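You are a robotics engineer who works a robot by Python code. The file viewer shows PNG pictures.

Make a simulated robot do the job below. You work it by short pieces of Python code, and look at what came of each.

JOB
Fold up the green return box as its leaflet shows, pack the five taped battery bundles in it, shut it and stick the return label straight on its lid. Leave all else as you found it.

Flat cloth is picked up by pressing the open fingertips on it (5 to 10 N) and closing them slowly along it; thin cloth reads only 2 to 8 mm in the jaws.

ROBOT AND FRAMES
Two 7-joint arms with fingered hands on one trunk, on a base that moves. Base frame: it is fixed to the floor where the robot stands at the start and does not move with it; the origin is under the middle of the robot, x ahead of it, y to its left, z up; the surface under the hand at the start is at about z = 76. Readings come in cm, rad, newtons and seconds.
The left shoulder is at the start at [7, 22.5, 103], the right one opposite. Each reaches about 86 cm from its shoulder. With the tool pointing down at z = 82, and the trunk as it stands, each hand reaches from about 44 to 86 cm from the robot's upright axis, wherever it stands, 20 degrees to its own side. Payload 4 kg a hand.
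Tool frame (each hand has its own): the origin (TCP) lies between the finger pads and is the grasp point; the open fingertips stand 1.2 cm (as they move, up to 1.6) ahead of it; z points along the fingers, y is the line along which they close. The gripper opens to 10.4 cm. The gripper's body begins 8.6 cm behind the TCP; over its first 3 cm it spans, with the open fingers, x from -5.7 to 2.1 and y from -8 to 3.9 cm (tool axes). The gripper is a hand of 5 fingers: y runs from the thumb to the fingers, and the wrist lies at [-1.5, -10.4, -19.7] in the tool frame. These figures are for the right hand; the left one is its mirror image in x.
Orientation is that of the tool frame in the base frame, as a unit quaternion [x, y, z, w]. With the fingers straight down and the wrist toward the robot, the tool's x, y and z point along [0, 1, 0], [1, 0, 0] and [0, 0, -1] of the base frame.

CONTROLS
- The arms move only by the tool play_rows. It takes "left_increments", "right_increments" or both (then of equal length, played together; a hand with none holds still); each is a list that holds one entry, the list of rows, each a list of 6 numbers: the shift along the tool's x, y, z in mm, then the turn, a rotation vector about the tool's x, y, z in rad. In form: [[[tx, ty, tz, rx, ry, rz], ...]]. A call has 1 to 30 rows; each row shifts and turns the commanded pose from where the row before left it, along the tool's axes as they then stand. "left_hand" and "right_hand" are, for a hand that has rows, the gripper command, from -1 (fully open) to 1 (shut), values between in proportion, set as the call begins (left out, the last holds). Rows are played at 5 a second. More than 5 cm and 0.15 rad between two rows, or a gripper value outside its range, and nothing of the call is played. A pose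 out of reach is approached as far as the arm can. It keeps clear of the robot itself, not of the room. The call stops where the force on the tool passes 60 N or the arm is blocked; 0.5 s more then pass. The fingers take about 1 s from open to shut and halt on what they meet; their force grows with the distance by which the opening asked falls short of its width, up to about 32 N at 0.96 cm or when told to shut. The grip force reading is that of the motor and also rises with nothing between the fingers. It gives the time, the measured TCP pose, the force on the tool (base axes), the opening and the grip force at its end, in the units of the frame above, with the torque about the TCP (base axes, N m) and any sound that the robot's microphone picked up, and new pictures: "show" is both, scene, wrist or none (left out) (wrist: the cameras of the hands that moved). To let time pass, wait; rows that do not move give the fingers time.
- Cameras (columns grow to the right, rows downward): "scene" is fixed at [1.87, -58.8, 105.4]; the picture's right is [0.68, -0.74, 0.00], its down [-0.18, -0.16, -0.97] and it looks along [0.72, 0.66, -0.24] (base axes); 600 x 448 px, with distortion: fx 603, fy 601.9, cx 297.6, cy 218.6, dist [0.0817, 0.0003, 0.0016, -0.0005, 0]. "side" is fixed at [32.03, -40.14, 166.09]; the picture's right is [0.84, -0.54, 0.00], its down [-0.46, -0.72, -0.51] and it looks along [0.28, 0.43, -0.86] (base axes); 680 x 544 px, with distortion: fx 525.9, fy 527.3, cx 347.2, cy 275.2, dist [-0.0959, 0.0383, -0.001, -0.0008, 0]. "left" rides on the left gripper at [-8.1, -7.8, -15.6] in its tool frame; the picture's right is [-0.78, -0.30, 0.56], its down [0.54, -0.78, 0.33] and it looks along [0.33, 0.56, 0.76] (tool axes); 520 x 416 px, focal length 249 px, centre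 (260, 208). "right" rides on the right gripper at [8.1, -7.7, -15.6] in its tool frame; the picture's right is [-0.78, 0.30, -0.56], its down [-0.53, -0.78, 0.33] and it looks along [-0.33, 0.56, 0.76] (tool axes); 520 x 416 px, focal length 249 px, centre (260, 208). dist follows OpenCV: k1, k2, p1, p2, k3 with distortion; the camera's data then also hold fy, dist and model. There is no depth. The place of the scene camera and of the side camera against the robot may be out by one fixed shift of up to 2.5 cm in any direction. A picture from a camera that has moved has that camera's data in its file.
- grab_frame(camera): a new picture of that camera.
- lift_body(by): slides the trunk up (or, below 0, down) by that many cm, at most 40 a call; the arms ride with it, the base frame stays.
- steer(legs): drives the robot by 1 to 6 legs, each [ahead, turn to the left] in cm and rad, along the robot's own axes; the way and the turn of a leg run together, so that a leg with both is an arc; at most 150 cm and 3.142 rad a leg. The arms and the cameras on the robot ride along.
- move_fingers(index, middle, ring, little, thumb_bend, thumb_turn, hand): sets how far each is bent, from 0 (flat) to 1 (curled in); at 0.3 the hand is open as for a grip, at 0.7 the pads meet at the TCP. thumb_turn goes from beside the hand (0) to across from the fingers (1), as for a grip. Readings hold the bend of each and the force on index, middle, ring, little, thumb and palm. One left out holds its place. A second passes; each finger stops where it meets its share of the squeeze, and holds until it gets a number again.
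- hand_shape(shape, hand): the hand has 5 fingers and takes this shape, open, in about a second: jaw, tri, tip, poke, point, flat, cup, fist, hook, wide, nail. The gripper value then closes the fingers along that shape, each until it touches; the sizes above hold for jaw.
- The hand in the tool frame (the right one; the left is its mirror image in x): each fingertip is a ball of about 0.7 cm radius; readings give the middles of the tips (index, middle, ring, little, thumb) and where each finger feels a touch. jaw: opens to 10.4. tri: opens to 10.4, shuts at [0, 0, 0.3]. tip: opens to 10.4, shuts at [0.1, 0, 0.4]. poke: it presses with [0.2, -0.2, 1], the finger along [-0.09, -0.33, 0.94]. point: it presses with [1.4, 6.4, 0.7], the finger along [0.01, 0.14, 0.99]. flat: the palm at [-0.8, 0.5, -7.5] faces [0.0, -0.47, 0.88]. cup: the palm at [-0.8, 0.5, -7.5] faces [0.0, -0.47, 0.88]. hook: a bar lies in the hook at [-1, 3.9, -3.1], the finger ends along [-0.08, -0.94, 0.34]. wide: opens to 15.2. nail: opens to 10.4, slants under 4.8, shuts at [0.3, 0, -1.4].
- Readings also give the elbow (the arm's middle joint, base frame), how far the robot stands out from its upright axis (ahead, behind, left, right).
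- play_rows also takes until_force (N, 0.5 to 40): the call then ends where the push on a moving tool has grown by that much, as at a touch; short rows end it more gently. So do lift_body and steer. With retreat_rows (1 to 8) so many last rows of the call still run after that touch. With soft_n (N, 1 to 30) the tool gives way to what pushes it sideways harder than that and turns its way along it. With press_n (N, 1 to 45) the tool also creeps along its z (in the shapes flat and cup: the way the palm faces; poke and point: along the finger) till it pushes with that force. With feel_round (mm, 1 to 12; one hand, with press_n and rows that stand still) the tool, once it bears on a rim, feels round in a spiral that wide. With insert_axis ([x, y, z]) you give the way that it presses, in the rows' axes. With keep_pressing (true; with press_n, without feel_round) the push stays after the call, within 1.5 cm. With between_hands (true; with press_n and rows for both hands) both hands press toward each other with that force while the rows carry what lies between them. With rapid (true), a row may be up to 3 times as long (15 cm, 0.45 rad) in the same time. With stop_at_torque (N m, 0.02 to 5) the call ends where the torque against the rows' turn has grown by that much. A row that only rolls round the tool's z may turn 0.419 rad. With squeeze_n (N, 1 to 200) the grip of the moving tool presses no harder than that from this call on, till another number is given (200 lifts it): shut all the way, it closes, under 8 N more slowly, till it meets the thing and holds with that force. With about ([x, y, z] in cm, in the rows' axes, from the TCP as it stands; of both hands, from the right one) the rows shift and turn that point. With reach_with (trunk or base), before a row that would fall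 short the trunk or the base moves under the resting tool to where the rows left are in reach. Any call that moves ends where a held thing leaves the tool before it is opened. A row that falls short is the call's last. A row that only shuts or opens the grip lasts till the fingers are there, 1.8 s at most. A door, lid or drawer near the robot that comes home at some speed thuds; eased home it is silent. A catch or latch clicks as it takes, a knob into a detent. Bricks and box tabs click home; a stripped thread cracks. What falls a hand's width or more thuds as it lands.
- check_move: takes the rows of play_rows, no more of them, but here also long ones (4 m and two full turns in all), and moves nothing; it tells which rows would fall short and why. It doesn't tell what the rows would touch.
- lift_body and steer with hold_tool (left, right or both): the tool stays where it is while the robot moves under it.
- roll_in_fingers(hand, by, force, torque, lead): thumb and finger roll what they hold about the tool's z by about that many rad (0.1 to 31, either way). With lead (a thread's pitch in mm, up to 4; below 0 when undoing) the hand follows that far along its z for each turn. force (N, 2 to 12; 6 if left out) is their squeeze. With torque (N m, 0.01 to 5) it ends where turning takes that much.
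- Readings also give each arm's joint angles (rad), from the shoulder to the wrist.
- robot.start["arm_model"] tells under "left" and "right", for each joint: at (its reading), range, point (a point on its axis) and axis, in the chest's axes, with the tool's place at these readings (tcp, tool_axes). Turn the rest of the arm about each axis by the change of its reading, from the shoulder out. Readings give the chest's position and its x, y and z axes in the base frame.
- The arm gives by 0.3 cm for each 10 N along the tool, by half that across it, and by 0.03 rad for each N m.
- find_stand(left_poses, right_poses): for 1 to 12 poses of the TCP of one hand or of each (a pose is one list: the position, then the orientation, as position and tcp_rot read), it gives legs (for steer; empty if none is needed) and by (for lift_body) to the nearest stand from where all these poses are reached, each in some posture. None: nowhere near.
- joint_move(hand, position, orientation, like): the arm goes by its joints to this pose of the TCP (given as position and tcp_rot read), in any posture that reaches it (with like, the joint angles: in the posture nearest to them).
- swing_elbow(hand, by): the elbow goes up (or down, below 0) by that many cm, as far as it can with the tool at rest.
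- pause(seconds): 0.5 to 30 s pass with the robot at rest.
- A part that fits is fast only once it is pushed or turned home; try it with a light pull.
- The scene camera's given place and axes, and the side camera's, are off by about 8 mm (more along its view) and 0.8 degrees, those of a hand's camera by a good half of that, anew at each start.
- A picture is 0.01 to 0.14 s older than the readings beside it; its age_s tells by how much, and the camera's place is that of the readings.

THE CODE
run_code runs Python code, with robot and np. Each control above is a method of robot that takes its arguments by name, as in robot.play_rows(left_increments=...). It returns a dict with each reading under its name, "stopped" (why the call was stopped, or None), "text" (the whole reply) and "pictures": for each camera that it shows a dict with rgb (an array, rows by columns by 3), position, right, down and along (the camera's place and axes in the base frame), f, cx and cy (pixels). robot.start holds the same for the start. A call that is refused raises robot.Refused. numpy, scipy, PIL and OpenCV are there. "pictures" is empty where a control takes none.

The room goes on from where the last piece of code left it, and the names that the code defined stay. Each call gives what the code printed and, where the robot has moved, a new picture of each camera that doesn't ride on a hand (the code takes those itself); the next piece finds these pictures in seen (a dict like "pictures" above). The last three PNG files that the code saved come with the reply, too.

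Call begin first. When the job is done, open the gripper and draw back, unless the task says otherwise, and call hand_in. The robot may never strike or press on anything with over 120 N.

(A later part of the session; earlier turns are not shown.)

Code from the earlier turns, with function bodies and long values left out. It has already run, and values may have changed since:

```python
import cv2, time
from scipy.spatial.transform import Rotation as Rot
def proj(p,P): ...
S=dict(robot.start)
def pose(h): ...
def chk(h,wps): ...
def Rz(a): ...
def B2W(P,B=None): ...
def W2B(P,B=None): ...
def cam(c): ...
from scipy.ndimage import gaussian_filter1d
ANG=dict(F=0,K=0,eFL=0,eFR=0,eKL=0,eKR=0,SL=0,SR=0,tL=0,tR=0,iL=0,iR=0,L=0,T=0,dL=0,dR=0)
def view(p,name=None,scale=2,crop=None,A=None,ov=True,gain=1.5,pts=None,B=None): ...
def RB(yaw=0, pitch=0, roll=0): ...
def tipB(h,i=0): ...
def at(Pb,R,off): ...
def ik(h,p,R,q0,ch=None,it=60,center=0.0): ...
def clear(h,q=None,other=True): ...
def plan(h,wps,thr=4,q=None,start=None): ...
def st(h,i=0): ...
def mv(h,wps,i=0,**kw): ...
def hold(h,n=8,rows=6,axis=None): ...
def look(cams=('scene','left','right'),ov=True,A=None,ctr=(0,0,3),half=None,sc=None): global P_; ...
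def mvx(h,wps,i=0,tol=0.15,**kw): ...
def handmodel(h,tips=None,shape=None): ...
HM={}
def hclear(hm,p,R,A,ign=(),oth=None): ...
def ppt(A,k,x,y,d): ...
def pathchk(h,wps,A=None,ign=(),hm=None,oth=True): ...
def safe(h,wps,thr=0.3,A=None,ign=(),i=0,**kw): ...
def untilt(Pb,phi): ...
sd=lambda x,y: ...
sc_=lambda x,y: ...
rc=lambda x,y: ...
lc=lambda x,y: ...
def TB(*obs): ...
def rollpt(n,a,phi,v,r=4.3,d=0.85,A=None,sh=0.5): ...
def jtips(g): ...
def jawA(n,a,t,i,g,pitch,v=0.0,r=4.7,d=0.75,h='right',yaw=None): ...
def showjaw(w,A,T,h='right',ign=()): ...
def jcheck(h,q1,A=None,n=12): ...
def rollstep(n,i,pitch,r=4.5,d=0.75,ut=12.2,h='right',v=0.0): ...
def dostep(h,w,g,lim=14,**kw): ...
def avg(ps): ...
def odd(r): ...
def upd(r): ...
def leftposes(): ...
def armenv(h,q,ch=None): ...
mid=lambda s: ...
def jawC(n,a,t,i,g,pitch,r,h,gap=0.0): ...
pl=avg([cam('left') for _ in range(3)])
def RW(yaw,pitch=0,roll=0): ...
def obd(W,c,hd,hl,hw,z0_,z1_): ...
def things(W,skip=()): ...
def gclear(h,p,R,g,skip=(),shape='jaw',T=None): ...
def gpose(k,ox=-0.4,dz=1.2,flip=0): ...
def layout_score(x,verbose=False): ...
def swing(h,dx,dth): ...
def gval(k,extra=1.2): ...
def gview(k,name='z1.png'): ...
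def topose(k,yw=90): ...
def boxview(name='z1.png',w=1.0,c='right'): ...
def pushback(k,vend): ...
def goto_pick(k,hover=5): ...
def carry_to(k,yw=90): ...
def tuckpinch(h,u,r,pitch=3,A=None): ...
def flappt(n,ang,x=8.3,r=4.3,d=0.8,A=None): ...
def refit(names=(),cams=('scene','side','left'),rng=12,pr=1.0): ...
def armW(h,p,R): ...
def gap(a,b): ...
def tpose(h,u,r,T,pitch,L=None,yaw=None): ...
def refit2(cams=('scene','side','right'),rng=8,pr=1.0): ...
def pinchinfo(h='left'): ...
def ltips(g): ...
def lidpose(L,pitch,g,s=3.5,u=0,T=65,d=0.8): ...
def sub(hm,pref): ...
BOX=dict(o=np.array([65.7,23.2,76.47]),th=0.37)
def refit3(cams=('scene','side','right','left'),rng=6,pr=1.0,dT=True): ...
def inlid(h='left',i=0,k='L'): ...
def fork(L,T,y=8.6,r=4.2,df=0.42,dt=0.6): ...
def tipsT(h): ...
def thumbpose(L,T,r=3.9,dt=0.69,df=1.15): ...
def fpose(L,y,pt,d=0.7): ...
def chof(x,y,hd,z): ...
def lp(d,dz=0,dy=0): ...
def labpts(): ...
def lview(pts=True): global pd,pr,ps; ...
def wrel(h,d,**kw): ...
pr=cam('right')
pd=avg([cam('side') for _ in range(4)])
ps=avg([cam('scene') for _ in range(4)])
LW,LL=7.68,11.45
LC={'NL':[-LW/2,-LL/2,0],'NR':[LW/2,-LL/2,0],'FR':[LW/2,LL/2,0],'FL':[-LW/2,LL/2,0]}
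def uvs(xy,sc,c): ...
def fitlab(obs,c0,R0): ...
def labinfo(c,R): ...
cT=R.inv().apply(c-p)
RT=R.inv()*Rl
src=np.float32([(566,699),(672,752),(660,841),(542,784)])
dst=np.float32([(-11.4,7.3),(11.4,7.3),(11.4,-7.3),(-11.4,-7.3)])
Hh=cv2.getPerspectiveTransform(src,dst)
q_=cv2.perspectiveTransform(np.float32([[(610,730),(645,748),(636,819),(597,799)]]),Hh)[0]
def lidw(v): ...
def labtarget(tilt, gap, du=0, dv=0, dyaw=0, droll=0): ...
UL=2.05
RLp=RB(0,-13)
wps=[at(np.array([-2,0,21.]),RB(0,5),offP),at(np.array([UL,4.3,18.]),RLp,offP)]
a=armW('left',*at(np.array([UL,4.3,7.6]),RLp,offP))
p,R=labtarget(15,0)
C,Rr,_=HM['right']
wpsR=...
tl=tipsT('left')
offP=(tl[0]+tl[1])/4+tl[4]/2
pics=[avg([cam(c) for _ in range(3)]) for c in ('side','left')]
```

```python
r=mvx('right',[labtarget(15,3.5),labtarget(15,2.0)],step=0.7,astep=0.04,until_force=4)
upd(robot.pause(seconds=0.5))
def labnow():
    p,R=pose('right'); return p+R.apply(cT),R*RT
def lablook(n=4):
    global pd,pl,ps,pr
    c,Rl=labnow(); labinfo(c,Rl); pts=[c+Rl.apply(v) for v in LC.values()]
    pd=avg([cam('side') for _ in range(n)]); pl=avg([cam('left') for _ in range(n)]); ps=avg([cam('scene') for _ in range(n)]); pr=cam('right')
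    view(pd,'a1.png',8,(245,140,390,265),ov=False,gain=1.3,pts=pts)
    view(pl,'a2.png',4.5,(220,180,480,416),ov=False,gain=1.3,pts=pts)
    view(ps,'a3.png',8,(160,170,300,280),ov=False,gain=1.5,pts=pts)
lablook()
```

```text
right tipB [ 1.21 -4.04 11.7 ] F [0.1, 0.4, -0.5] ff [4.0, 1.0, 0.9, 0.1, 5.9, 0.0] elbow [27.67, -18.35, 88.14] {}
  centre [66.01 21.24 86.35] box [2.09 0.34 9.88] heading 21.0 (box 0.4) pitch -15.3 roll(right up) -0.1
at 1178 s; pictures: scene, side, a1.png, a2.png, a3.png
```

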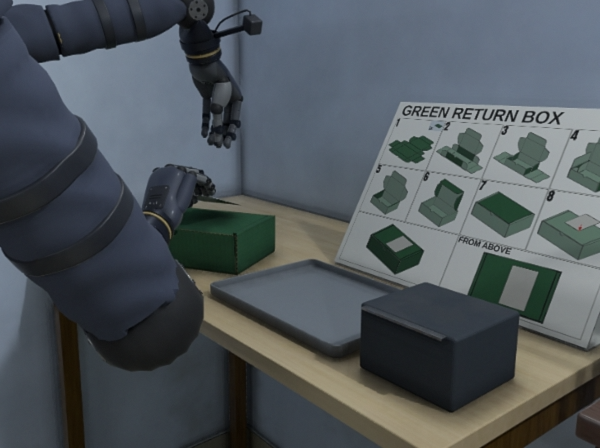

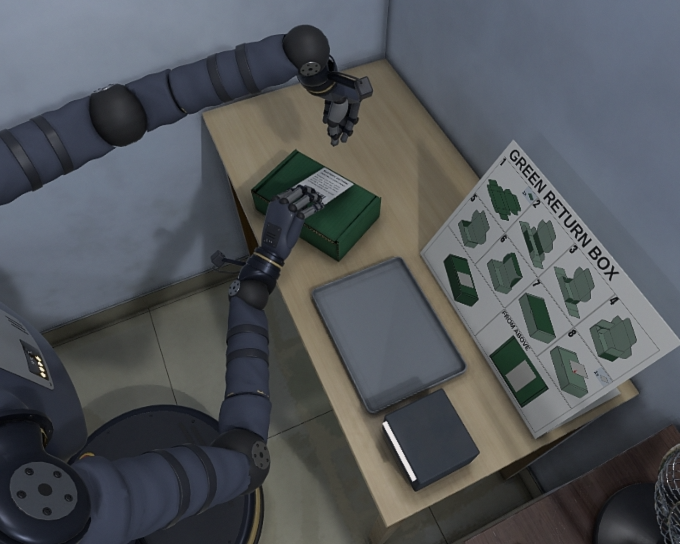

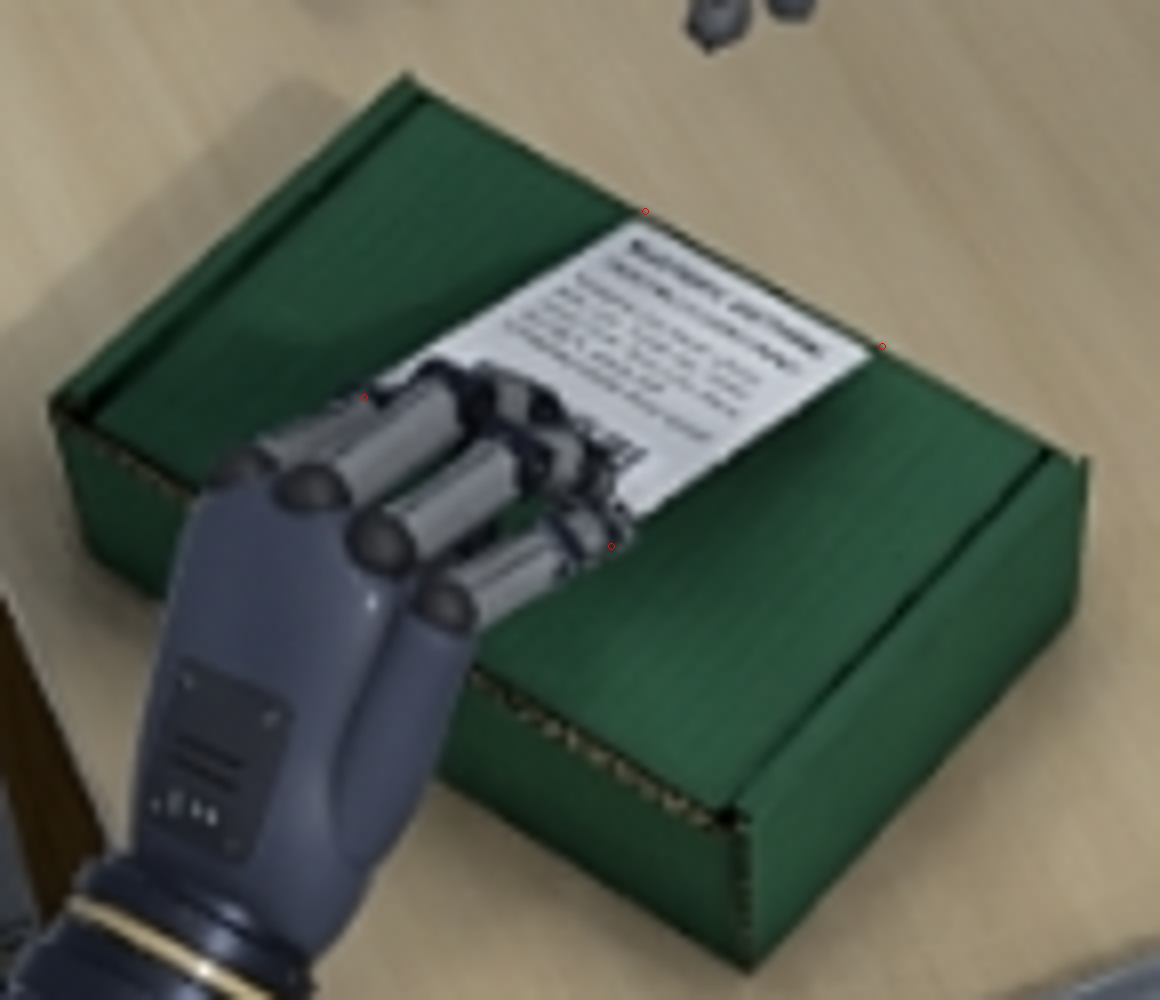

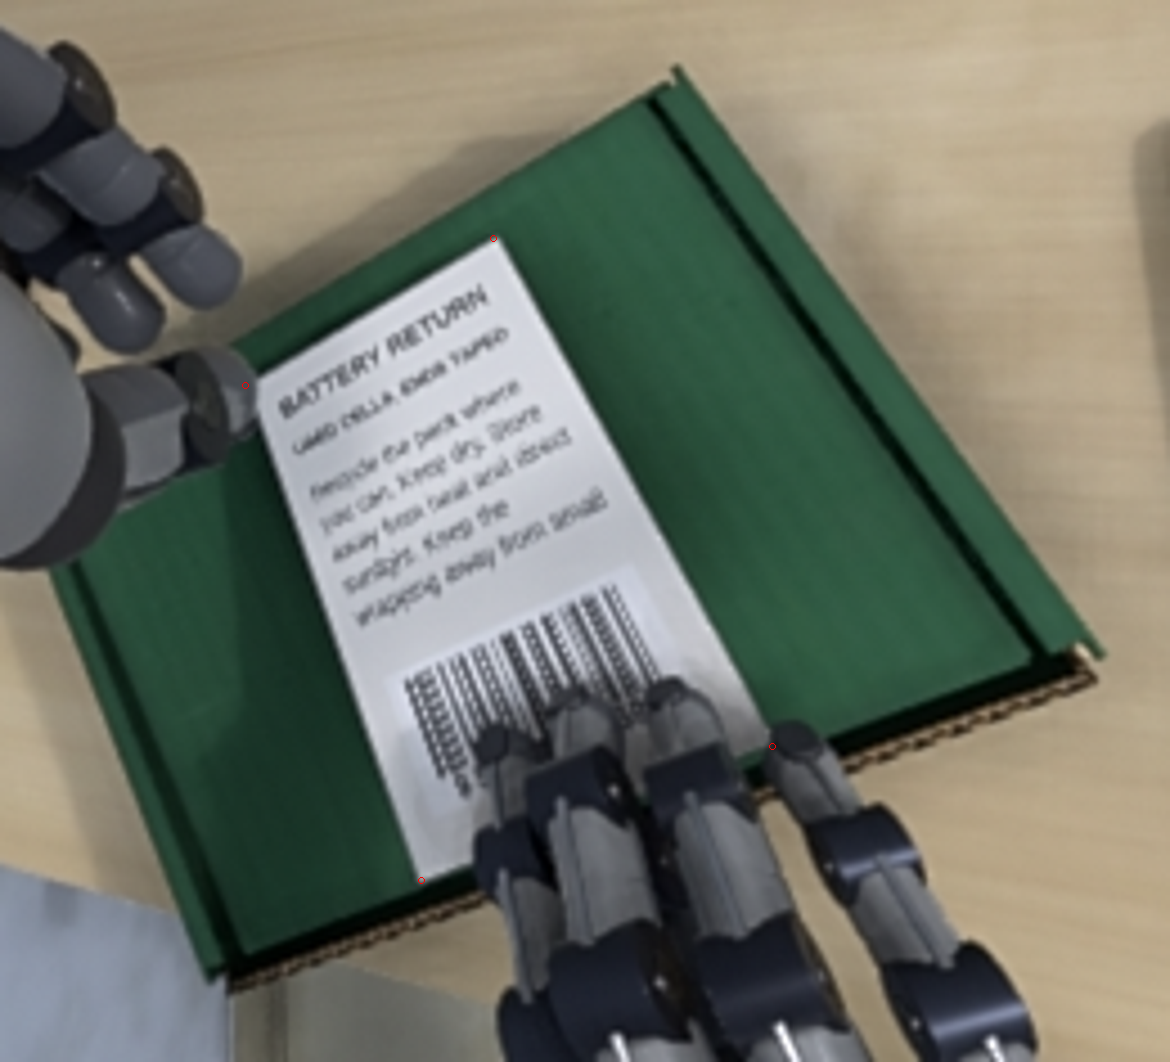

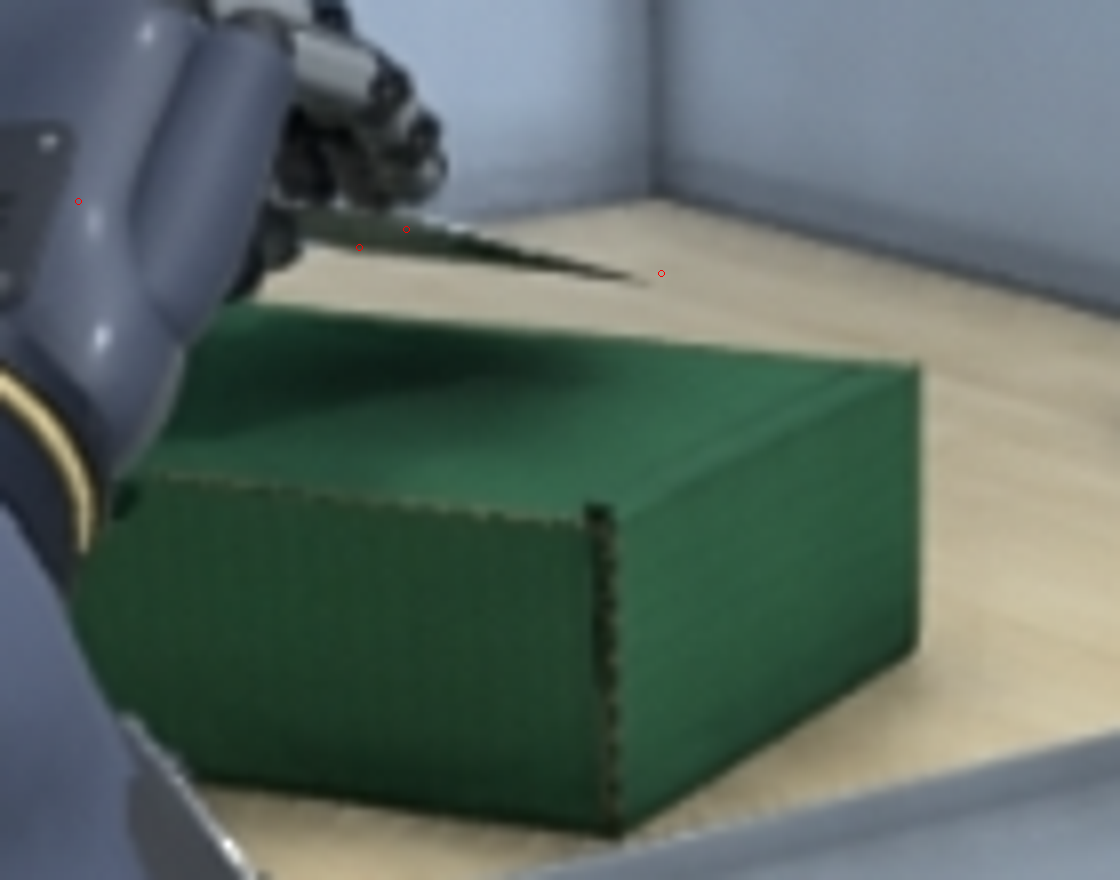

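```python
from scipy.ndimage import map_coordinates,gaussian_filter
def edgefit(p,P0,P1,nrm,sign,rng=0.45,t0=0.12,t1=0.88,n=40,ch=None):
    # returns world points on the edge (in the plane spanned by edge and nrm); sign=+1: brighter along +nrm
    im=np.asarray(p['rgb'],float); im=im.mean(2) if ch is None else im@np.array(ch)
    ss=np.linspace(-rng,rng,91); out=[]
    for t in np.linspace(t0,t1,n):
        Q=P0+(P1-P0)*t+ss[:,None]*nrm; uv=proj(p,Q); v=map_coordinates(im,[uv[:,1],uv[:,0]],order=3,mode='nearest')
        g=sign*np.gradient(gaussian_filter1d(v,4)); k=g.argmax()
        if 3<k<87: out.append((t,ss[k],g[k]))
    out=np.array(out); w=out[:,2]>0.5*np.median(out[:,2]); o=out[w]
    for _ in range(3):
        a=np.polyfit(o[:,0],o[:,1],1); e=o[:,1]-np.polyval(a,o[:,0]); o=o[np.abs(e)<=max(2*e.std(),0.02)]
    return P0+nrm*a[1],P1+nrm*(a[0]+a[1]),len(o),e.std()
def rep(name,E,axis):
    a,b=W2B(E[0]),W2B(E[1]); d=b-a; m=(a+b)/2
    ang=np.degrees(np.arctan2(d[1],d[0])) if axis==0 else np.degrees(np.arctan2(-d[0],d[1]))
    print('   %-10s pos %.2f ang(ccw) %.2f n %d sd %.3f'%(name,m[1-axis],ang,E[2],E[3])); return m[1-axis],ang
def lidedges(p,which='BRLF',tr={}):
    U=B2W([1,0,0])-BOX['o']; V=B2W([0,1,0])-BOX['o']; P=lambda u,v:B2W([u,v,lidw(v)]); R_={}
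    if 'B' in which: R_['B']=rep('lid back',edgefit(p,P(-10,7.35),P(10,7.35),V,1,**tr.get('B',{})),0)
    if 'R' in which: R_['R']=rep('lid right',edgefit(p,P(10.2,-6.5),P(10.2,7),U,-1,**tr.get('R',{})),1)
    if 'L' in which: R_['L']=rep('lid left',edgefit(p,P(-10.2,-6.5),P(-10.2,7),U,1,**tr.get('L',{})),1)
    if 'F' in which: R_['F']=rep('lid front',edgefit(p,P(-10,-6.75),P(10,-6.75),V,1,**tr.get('F',{})),0)
    return R_
def labedges(p,c,Rl,which='BRL',tr={}):
    C={k:c+Rl.apply(v) for k,v in LC.items()}; X=Rl.apply([1,0,0]); Y=Rl.apply([0,1,0]); R_={}
    if 'B' in which: R_['B']=rep('lab far',edgefit(p,C['FL'],C['FR'],Y,-1,**tr.get('B',{})),0)
    if 'R' in which: R_['R']=rep('lab right',edgefit(p,C['NR'],C['FR'],X,-1,**tr.get('R',{})),1)
    if 'L' in which: R_['L']=rep('lab left',edgefit(p,C['NL'],C['FL'],X,1,**tr.get('L',{})),1)
    if 'F' in which: R_['F']=rep('lab near',edgefit(p,C['NL'],C['NR'],Y,1,**tr.get('F',{})),0)
    return R_
obs=[(pl,'FR',uvs((498,235),4.5,(220,180)),1),(pl,'NL',uvs((423,883),4.5,(220,180)),1),(pl,'FL',uvs((253,381),4.5,(220,180)),0.5),
     (pd,'FL',uvs((640,214),8,(245,140)),1),(pd,'FR',uvs((874,353),8,(245,140)),1),(ps,'FR',uvs((654,287),8,(160,170)),1),
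     (pr,'NL',uvs((502,488),2.2,(0,0)),1),(pr,'FL',uvs((393,570),2.2,(0,0)),0.5),(pr,'FR',uvs((514,660),2.2,(0,0)),0.5)]
c,Rl=fitlab(obs,*labnow()); labinfo(c,Rl)
print('left cam'); lidedges(pl,tr={'B':dict(t0=0.42,t1=0.95),'L':dict(t0=0.05,t1=0.75),'F':dict(t0=0.03,t1=0.97,n=80)}); labedges(pl,c,Rl)
print('side cam'); lidedges(pd,'BRL',tr={'B':dict(t0=0.03,t1=0.97)}); labedges(pd,c,Rl,tr={'L':dict(t0=0.3,t1=0.95),'R':dict(t0=0.2,t1=0.95)})
print({k:W2B(c+Rl.apply(v)).round(2) for k,v in LC.items()})
view(pr,'a1.png',2.2,ov=False)
```

```text
res [ 0.4  0.9  0.4 -0.2 -0.3  0.6  0.8  0.4  1.3  0.2  1.2 -0.4 -0.1 -0.3 -1.1 -1.1 -1.1 -0.7]
  centre [66.04 21.11 86.37] box [2.23 0.33 9.9 ] heading 21.6 (box 0.9) pitch -17.1 roll(right up) -1.2
left cam
   lid back   pos 7.43 ang(ccw) 0.00 n 39 sd 0.008
   lid right  pos 10.52 ang(ccw) 0.04 n 37 sd 0.009
   lid left   pos -10.13 ang(ccw) 0.19 n 34 sd 0.013
   lid front  pos -6.76 ang(ccw) 0.06 n 40 sd 0.059
   lab far    pos 5.88 ang(ccw) 0.55 n 40 sd 0.006
   lab right  pos 6.02 ang(ccw) 0.68 n 40 sd 0.005
   lab left   pos -1.70 ang(ccw) 0.66 n 40 sd 0.005
side cam
   lid back   pos 7.19 ang(ccw) 0.16 n 39 sd 0.032
   lid right  pos 10.20 ang(ccw) -0.47 n 32 sd 0.012
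   lid left   pos -10.24 ang(ccw) 0.32 n 35 sd 0.009
   lab far    pos 5.57 ang(ccw) 1.28 n 38 sd 0.019
   lab right  pos 5.78 ang(ccw) 0.35 n 35 sd 0.013
   lab left   pos -1.82 ang(ccw) 0.38 n 40 sd 0.021
{'NL': array([-1.52, -5.18, 11.67]), 'NR': array([ 6.16, -5.11, 11.5 ]), 'FR': array([5.98, 5.83, 8.14]), 'FL': array([-1.69,  5.76,  8.3 ])}
at 1178 s; pictures: a1.png
```

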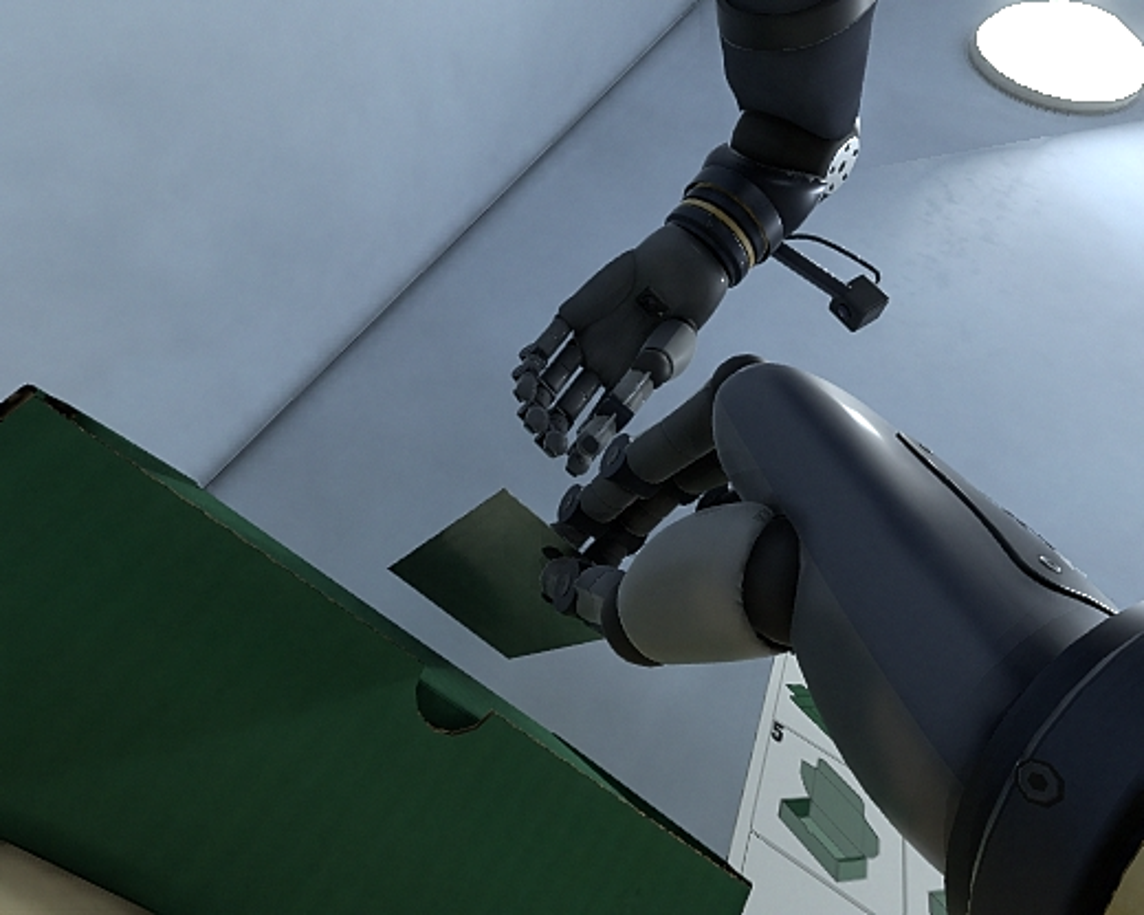

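```python
p,R=pose('right'); Rl=Rz(np.radians(-0.3))*Rl; cT=R.inv().apply(c-p); RT=R.inv()*Rl
tg=labtarget(16.5,0.45,du=0.15,dv=0.15)
print(W2B(p),W2B(tg[0]),hclear(HM['right'],*labtarget(16.5,-0.3,du=0.15,dv=0.15),ANG)[:3])
r=mv('right',[tg],step=0.25,astep=0.02,until_force=3)
upd(robot.pause(seconds=0.5))
lablook()
def check():
    c,Rl=labnow()
    print('left cam'); a=lidedges(pl,'BRL',tr={'B':dict(t0=0.42,t1=0.95),'L':dict(t0=0.05,t1=0.75)}); b=labedges(pl,c,Rl)
    print('   => skew %.2f u %.2f back gap %.2f'%(np.mean([b[k][1] for k in 'BRL'])-np.mean([a[k][1] for k in 'BRL']),(b['R'][0]+b['L'][0]-a['R'][0]-a['L'][0])/2,a['B'][0]-b['B'][0]))
check()
```

```text
[ 1.9  -4.52 11.25] [ 1.82 -4.48  9.77] [(0.25, 'F', 'thP'), (0.64, 'L', 'thP'), (0.64, 'T', 'thP')]
  right tipB [ 1.11 -4.04 10.2 ] F [-0.1, 0.7, -0.6] ff [4.0, 1.0, 0.8, 0.1, 5.9, 0.1] elbow [27.72, -17.55, 87.95] {'table': (3.0, 'wrist'), 'tray': (3.9, 'wrist')}
  centre [66.03 21.19 84.95] box [2.15 0.34 8.48] heading 20.7 (box -0.0) pitch -16.6 roll(right up) 0.2
left cam
   lid back   pos 7.44 ang(ccw) -0.03 n 36 sd 0.009
   lid right  pos 10.51 ang(ccw) 0.11 n 35 sd 0.008
   lid left   pos -10.14 ang(ccw) 0.07 n 39 sd 0.012
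   lab far    pos 5.99 ang(ccw) 0.66 n 40 sd 0.006
   lab right  pos 5.91 ang(ccw) 0.29 n 40 sd 0.005
   lab left   pos -1.82 ang(ccw) 0.25 n 40 sd 0.005
   => skew 0.35 u 1.86 back gap 1.44
at 1180 s; pictures: scene, side, a1.png, a2.png, a3.png
```

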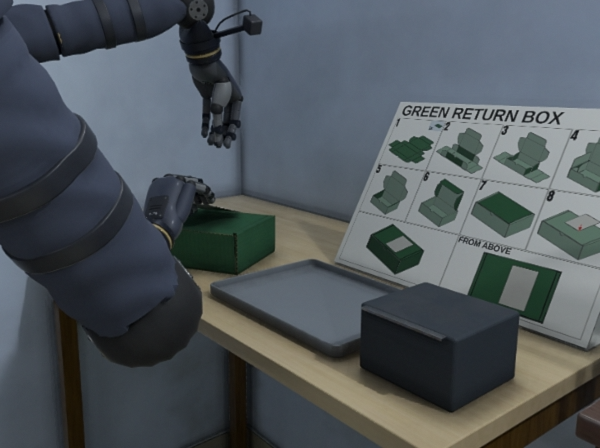

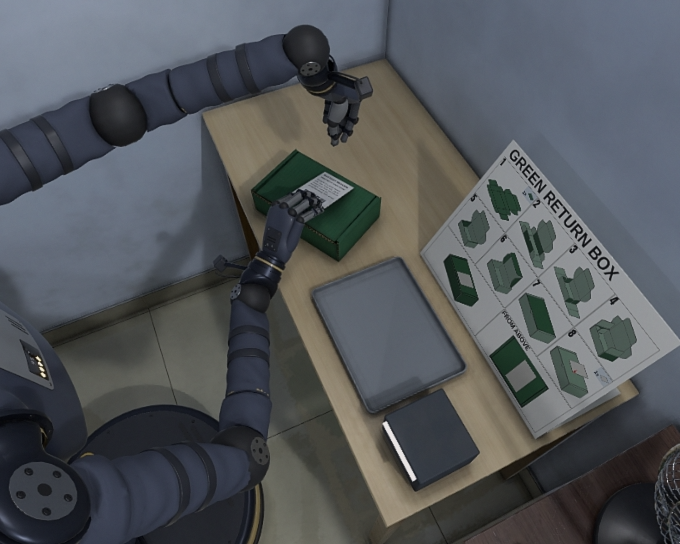

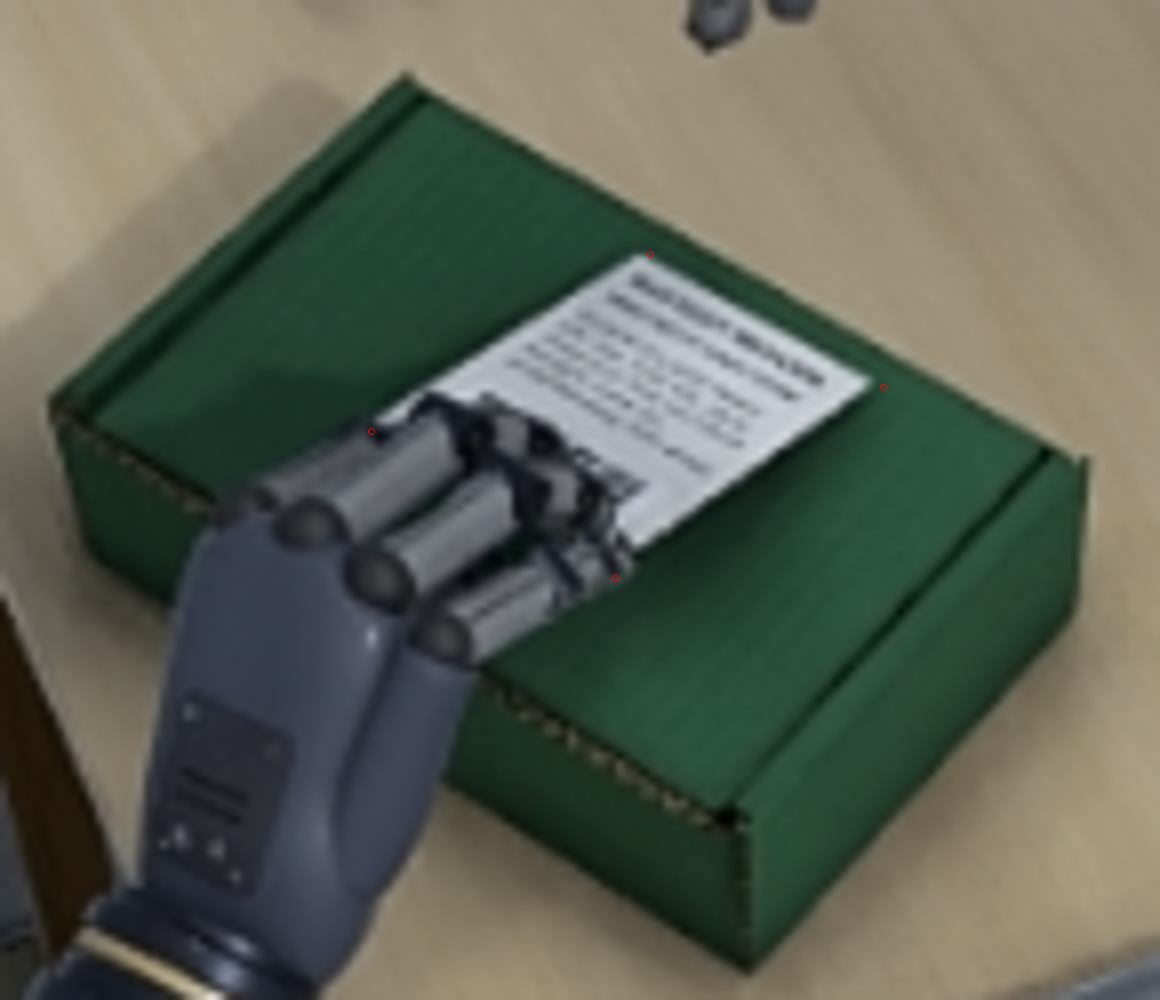

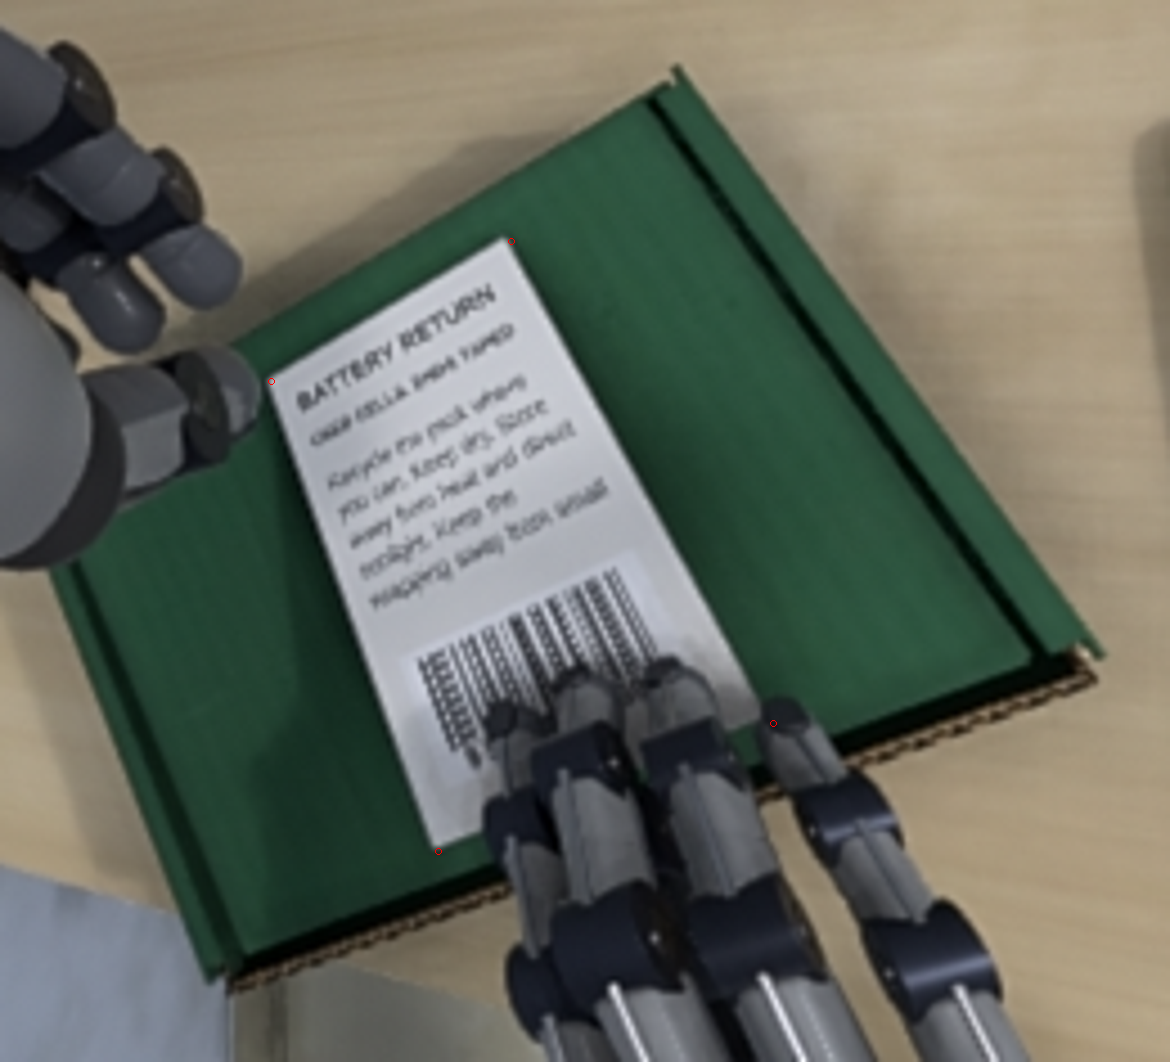

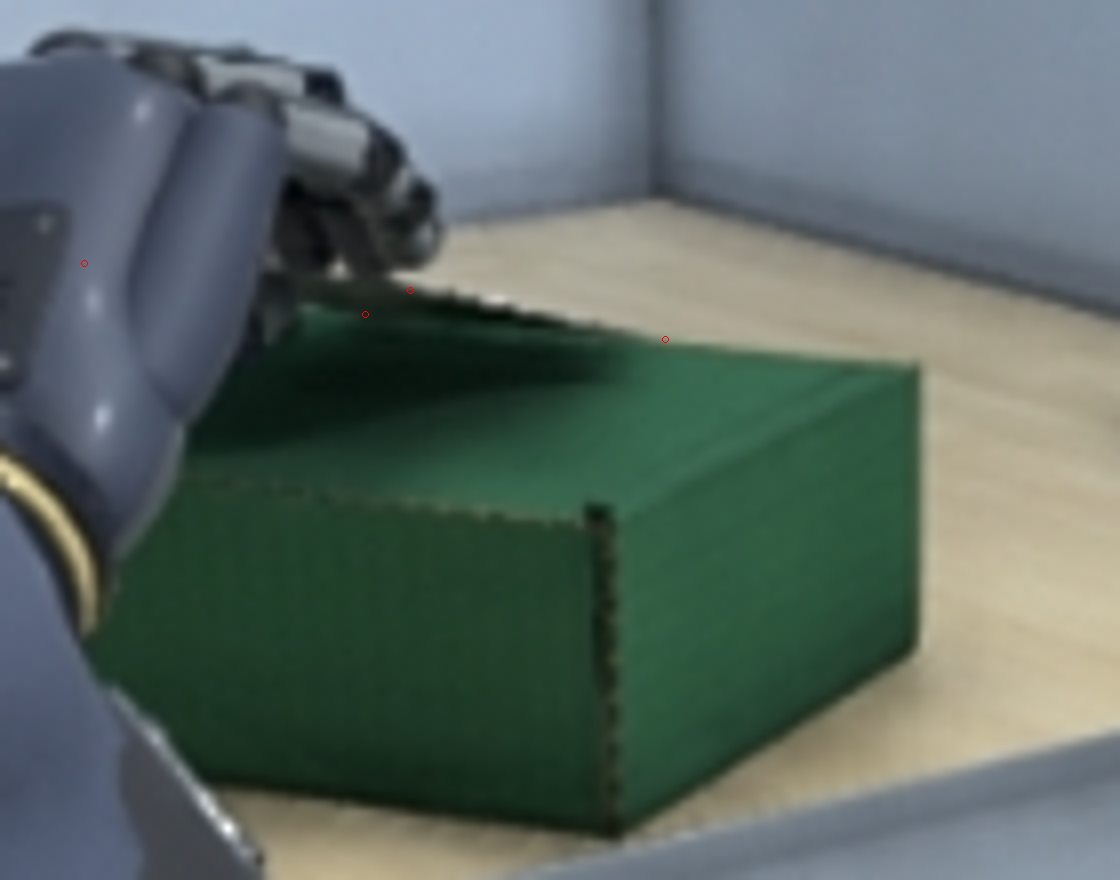

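```python
r=mv('right',[labtarget(16.5,0.4,du=0.38,dv=0.12,dyaw=-0.3,droll=0)],step=0.15,astep=0.02)
r=mv('right',[labtarget(16.0,-0.15,du=0.38,dv=0.12,dyaw=-0.3)],step=0.12,astep=0.02,until_force=3)
upd(robot.pause(seconds=0.5)); st('right',4)
lablook(); check()
view(pr,'a1.png',3.5,(110,130,410,416),ov=False)
```

```text
right tipB [ 1.24 -4.07 10.11] F [-0.2, -0.1, 0.1] ff [4.0, 1.1, 0.8, 0.0, 5.8, 0.0] elbow [27.81, -17.81, 87.83] {'table': (2.9, 'wrist'), 'tray': (3.8, 'hand')}
  right tipB [ 1.33 -3.95  9.41] F [0.7, 0.3, -0.3] ff [4.1, 1.1, 0.7, 0.1, 5.9, 0.1] elbow [27.63, -17.69, 88.03] {'table': (2.4, 'wrist'), 'tray': (3.4, 'hand')}
  right tipB [ 2.14 -4.32  8.35] F [0.1, -0.3, 0.1] ff [4.1, 1.1, 0.7, 0.1, 5.9, 0.1] elbow [27.63, -17.69, 88.03] {'table': (2.4, 'wrist'), 'tray': (3.5, 'hand')}
  centre [66.23 20.97 84.2 ] box [2.42 0.45 7.73] heading 20.3 (box -0.3) pitch -16.2 roll(right up) 0.2
left cam
   lid back   pos 7.44 ang(ccw) -0.04 n 36 sd 0.010
   lid right  pos 10.51 ang(ccw) 0.06 n 36 sd 0.008
   lid left   pos -10.14 ang(ccw) -0.04 n 39 sd 0.013
   lab far    pos 6.15 ang(ccw) 0.30 n 40 sd 0.006
   lab right  pos 6.19 ang(ccw) 0.35 n 40 sd 0.006
   lab left   pos -1.59 ang(ccw) 0.79 n 40 sd 0.006
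   => skew 0.49 u 2.11 back gap 1.29
at 1183 s; pictures: scene, side, a2.png, a3.png, a1.png
```

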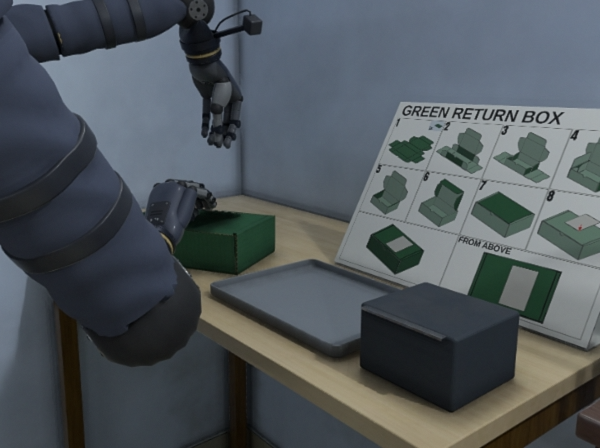

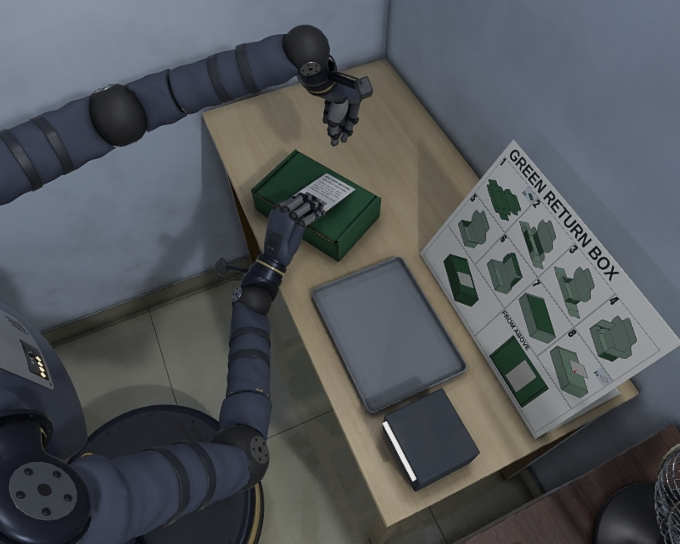

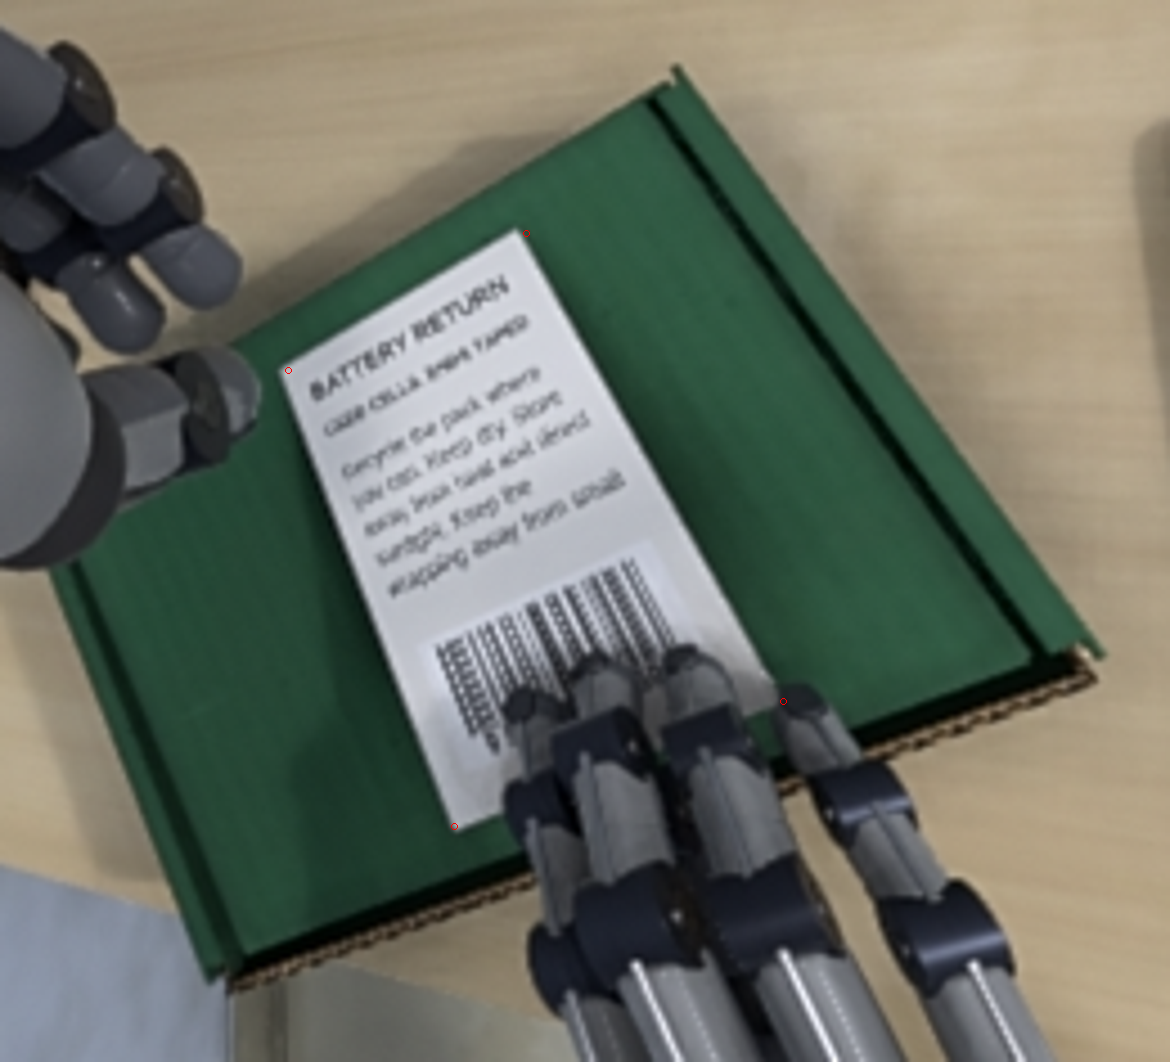

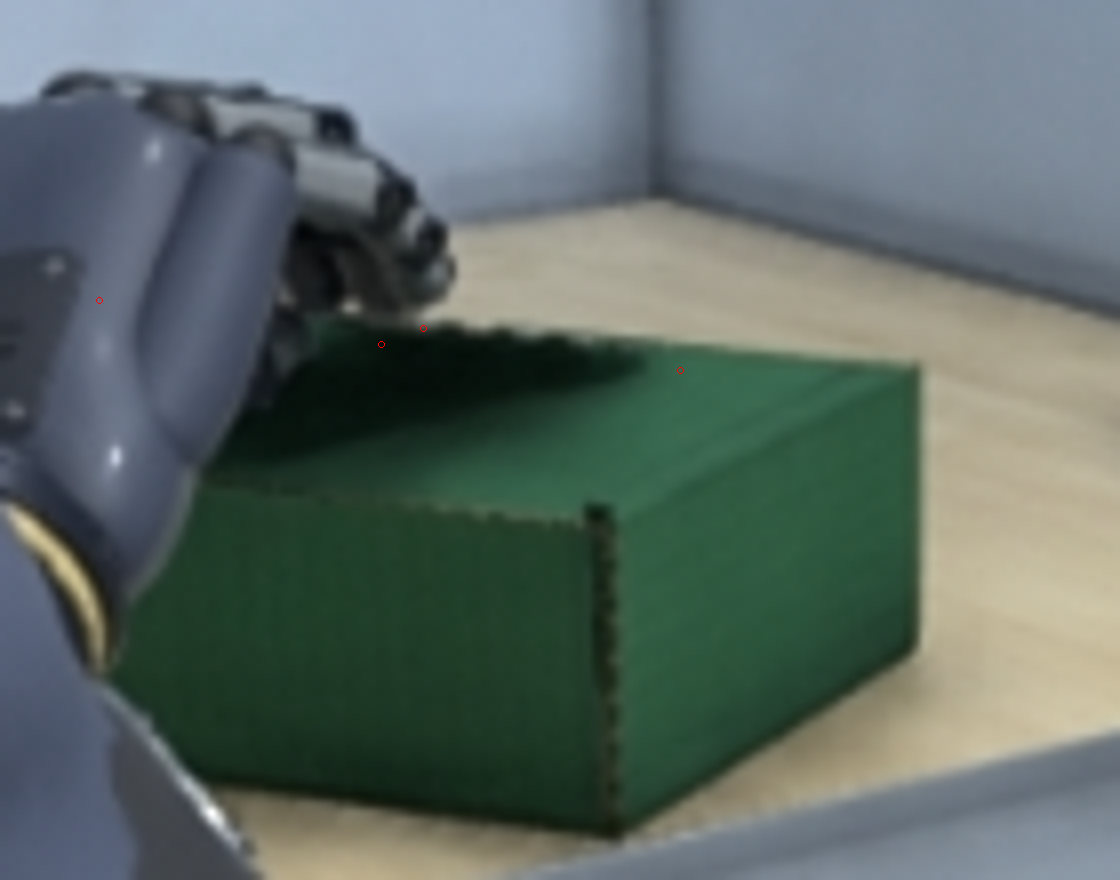

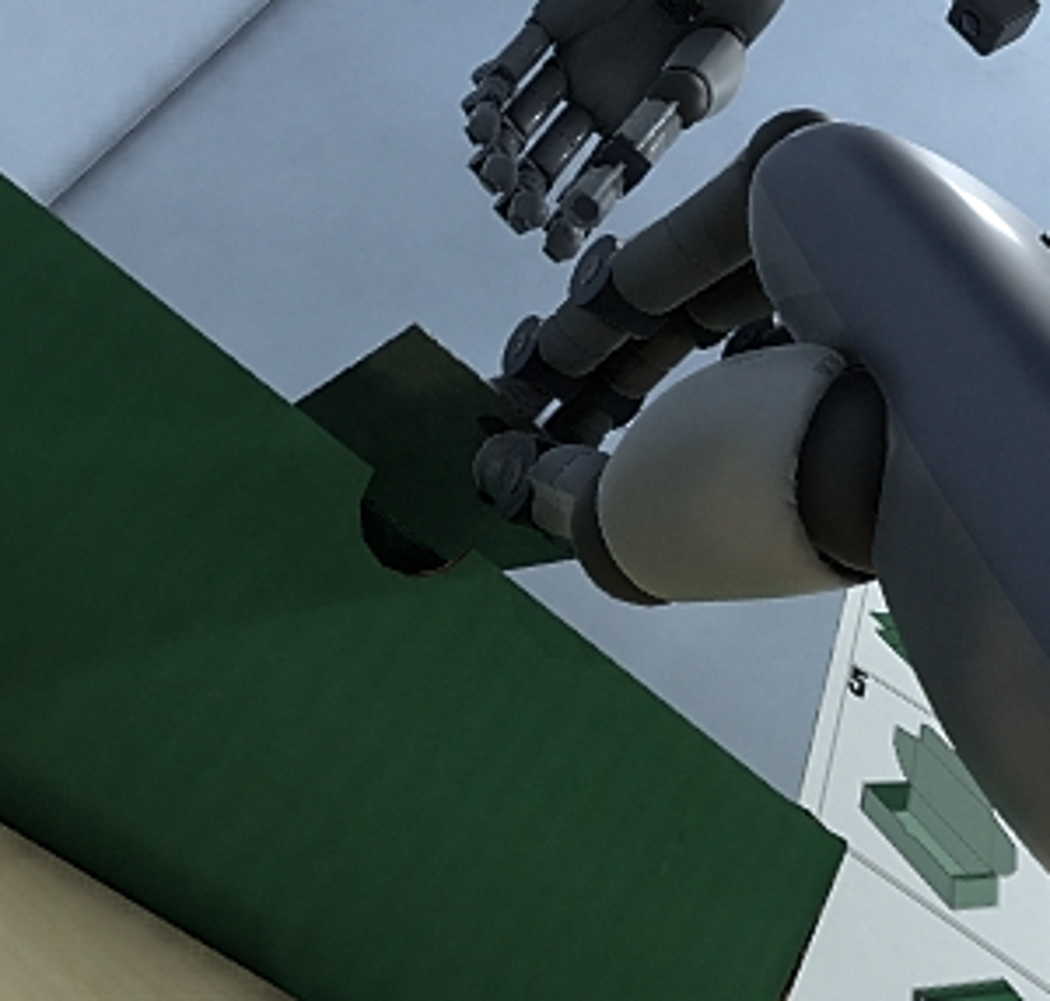

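```python
print(tl.round(2),offP)
RLp=RB(0,-12)
wps=[at(np.array([2.3,4.5,9.3]),RLp,offP)]
safe('left',wps,thr=0.8,step=1.0)
r=mv('left',[at(np.array([2.3,4.5,7.2]),RLp,offP)],step=0.1,until_force=1.8)
print(tipB('left',0),tipB('left',1),tipB('left',4))
hold('left',3,rows=5,axis=np.array([0,0,-1.]))
print(tipB('left',0),tipB('left',1),tipB('left',4)); st('right',4)
pl=cam('left'); view(pl,'a2.png',3,(130,120,520,416),ov=False)
pd=avg([cam('side') for _ in range(3)]); view(pd,'a1.png',8,(245,140,390,265),ov=False,gain=1.3)
```

```text
[[-0.63  0.94  0.51]
 [ 1.19  1.01  0.29]
 [ 2.82  0.98  0.1 ]
 [ 4.29  1.15 -1.25]
 [ 0.03 -1.14  0.33]] [ 0.15 -0.08  0.37]
 path [(1.84, 'L', 'ixD'), (2.21, 'K', 'midM'), (5.25, 'other', 'thP'), (6.74, 'dR', 'ixD')]
 plan left margin 0.55 err 0.00 {} q [ 1.25  0.19 -1.07  0.82  0.74 -1.35  0.8 ] elbow [ 34.87  32.56 105.86]
  left tipB [3.24 5.24 8.75] F [0.1, -0.5, 0.7] ff [0.1, 0.1, 0.0, 0.0, 0.0, 0.1] elbow [34.7, 32.79, 105.98] {}
  ! stopped in row 19 (left hand): the force on the tool changed by as much as was asked; the commanded pose now lies on the row's line, as far along as the tool got ["stopped in row 19 (left hand): the force on the tool changed by as much as was asked; the commanded pose now lies on the row's line, as far along as the tool got"]
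  left tipB [2.91 5.45 7.3 ] F [0.0, 0.1, 1.3] ff [0.1, 0.1, 0.0, 0.0, 0.7, 0.0] elbow [34.68, 32.33, 105.47] {}
[2.91 5.45 7.3 ] [1.09 5.57 7.49] [2.25 3.46 7.9 ]
hold None
  left tipB [2.9  5.49 7.26] F [-0.1, 0.1, 2.9] ff [0.1, 0.0, 0.0, 0.0, 2.9, 0.1] elbow [34.68, 32.33, 105.47] {}
[2.9  5.49 7.26] [1.08 5.61 7.45] [2.23 3.65 7.88]
  right tipB [ 2.13 -4.34  8.35] F [0.4, 0.0, -1.5] ff [4.1, 0.8, 0.6, 0.0, 6.2, 0.1] elbow [27.84, -17.48, 88.17] {'table': (2.6, 'wrist'), 'tray': (3.5, 'hand')}
at 1192 s; pictures: scene, side, a2.png, a1.png
```

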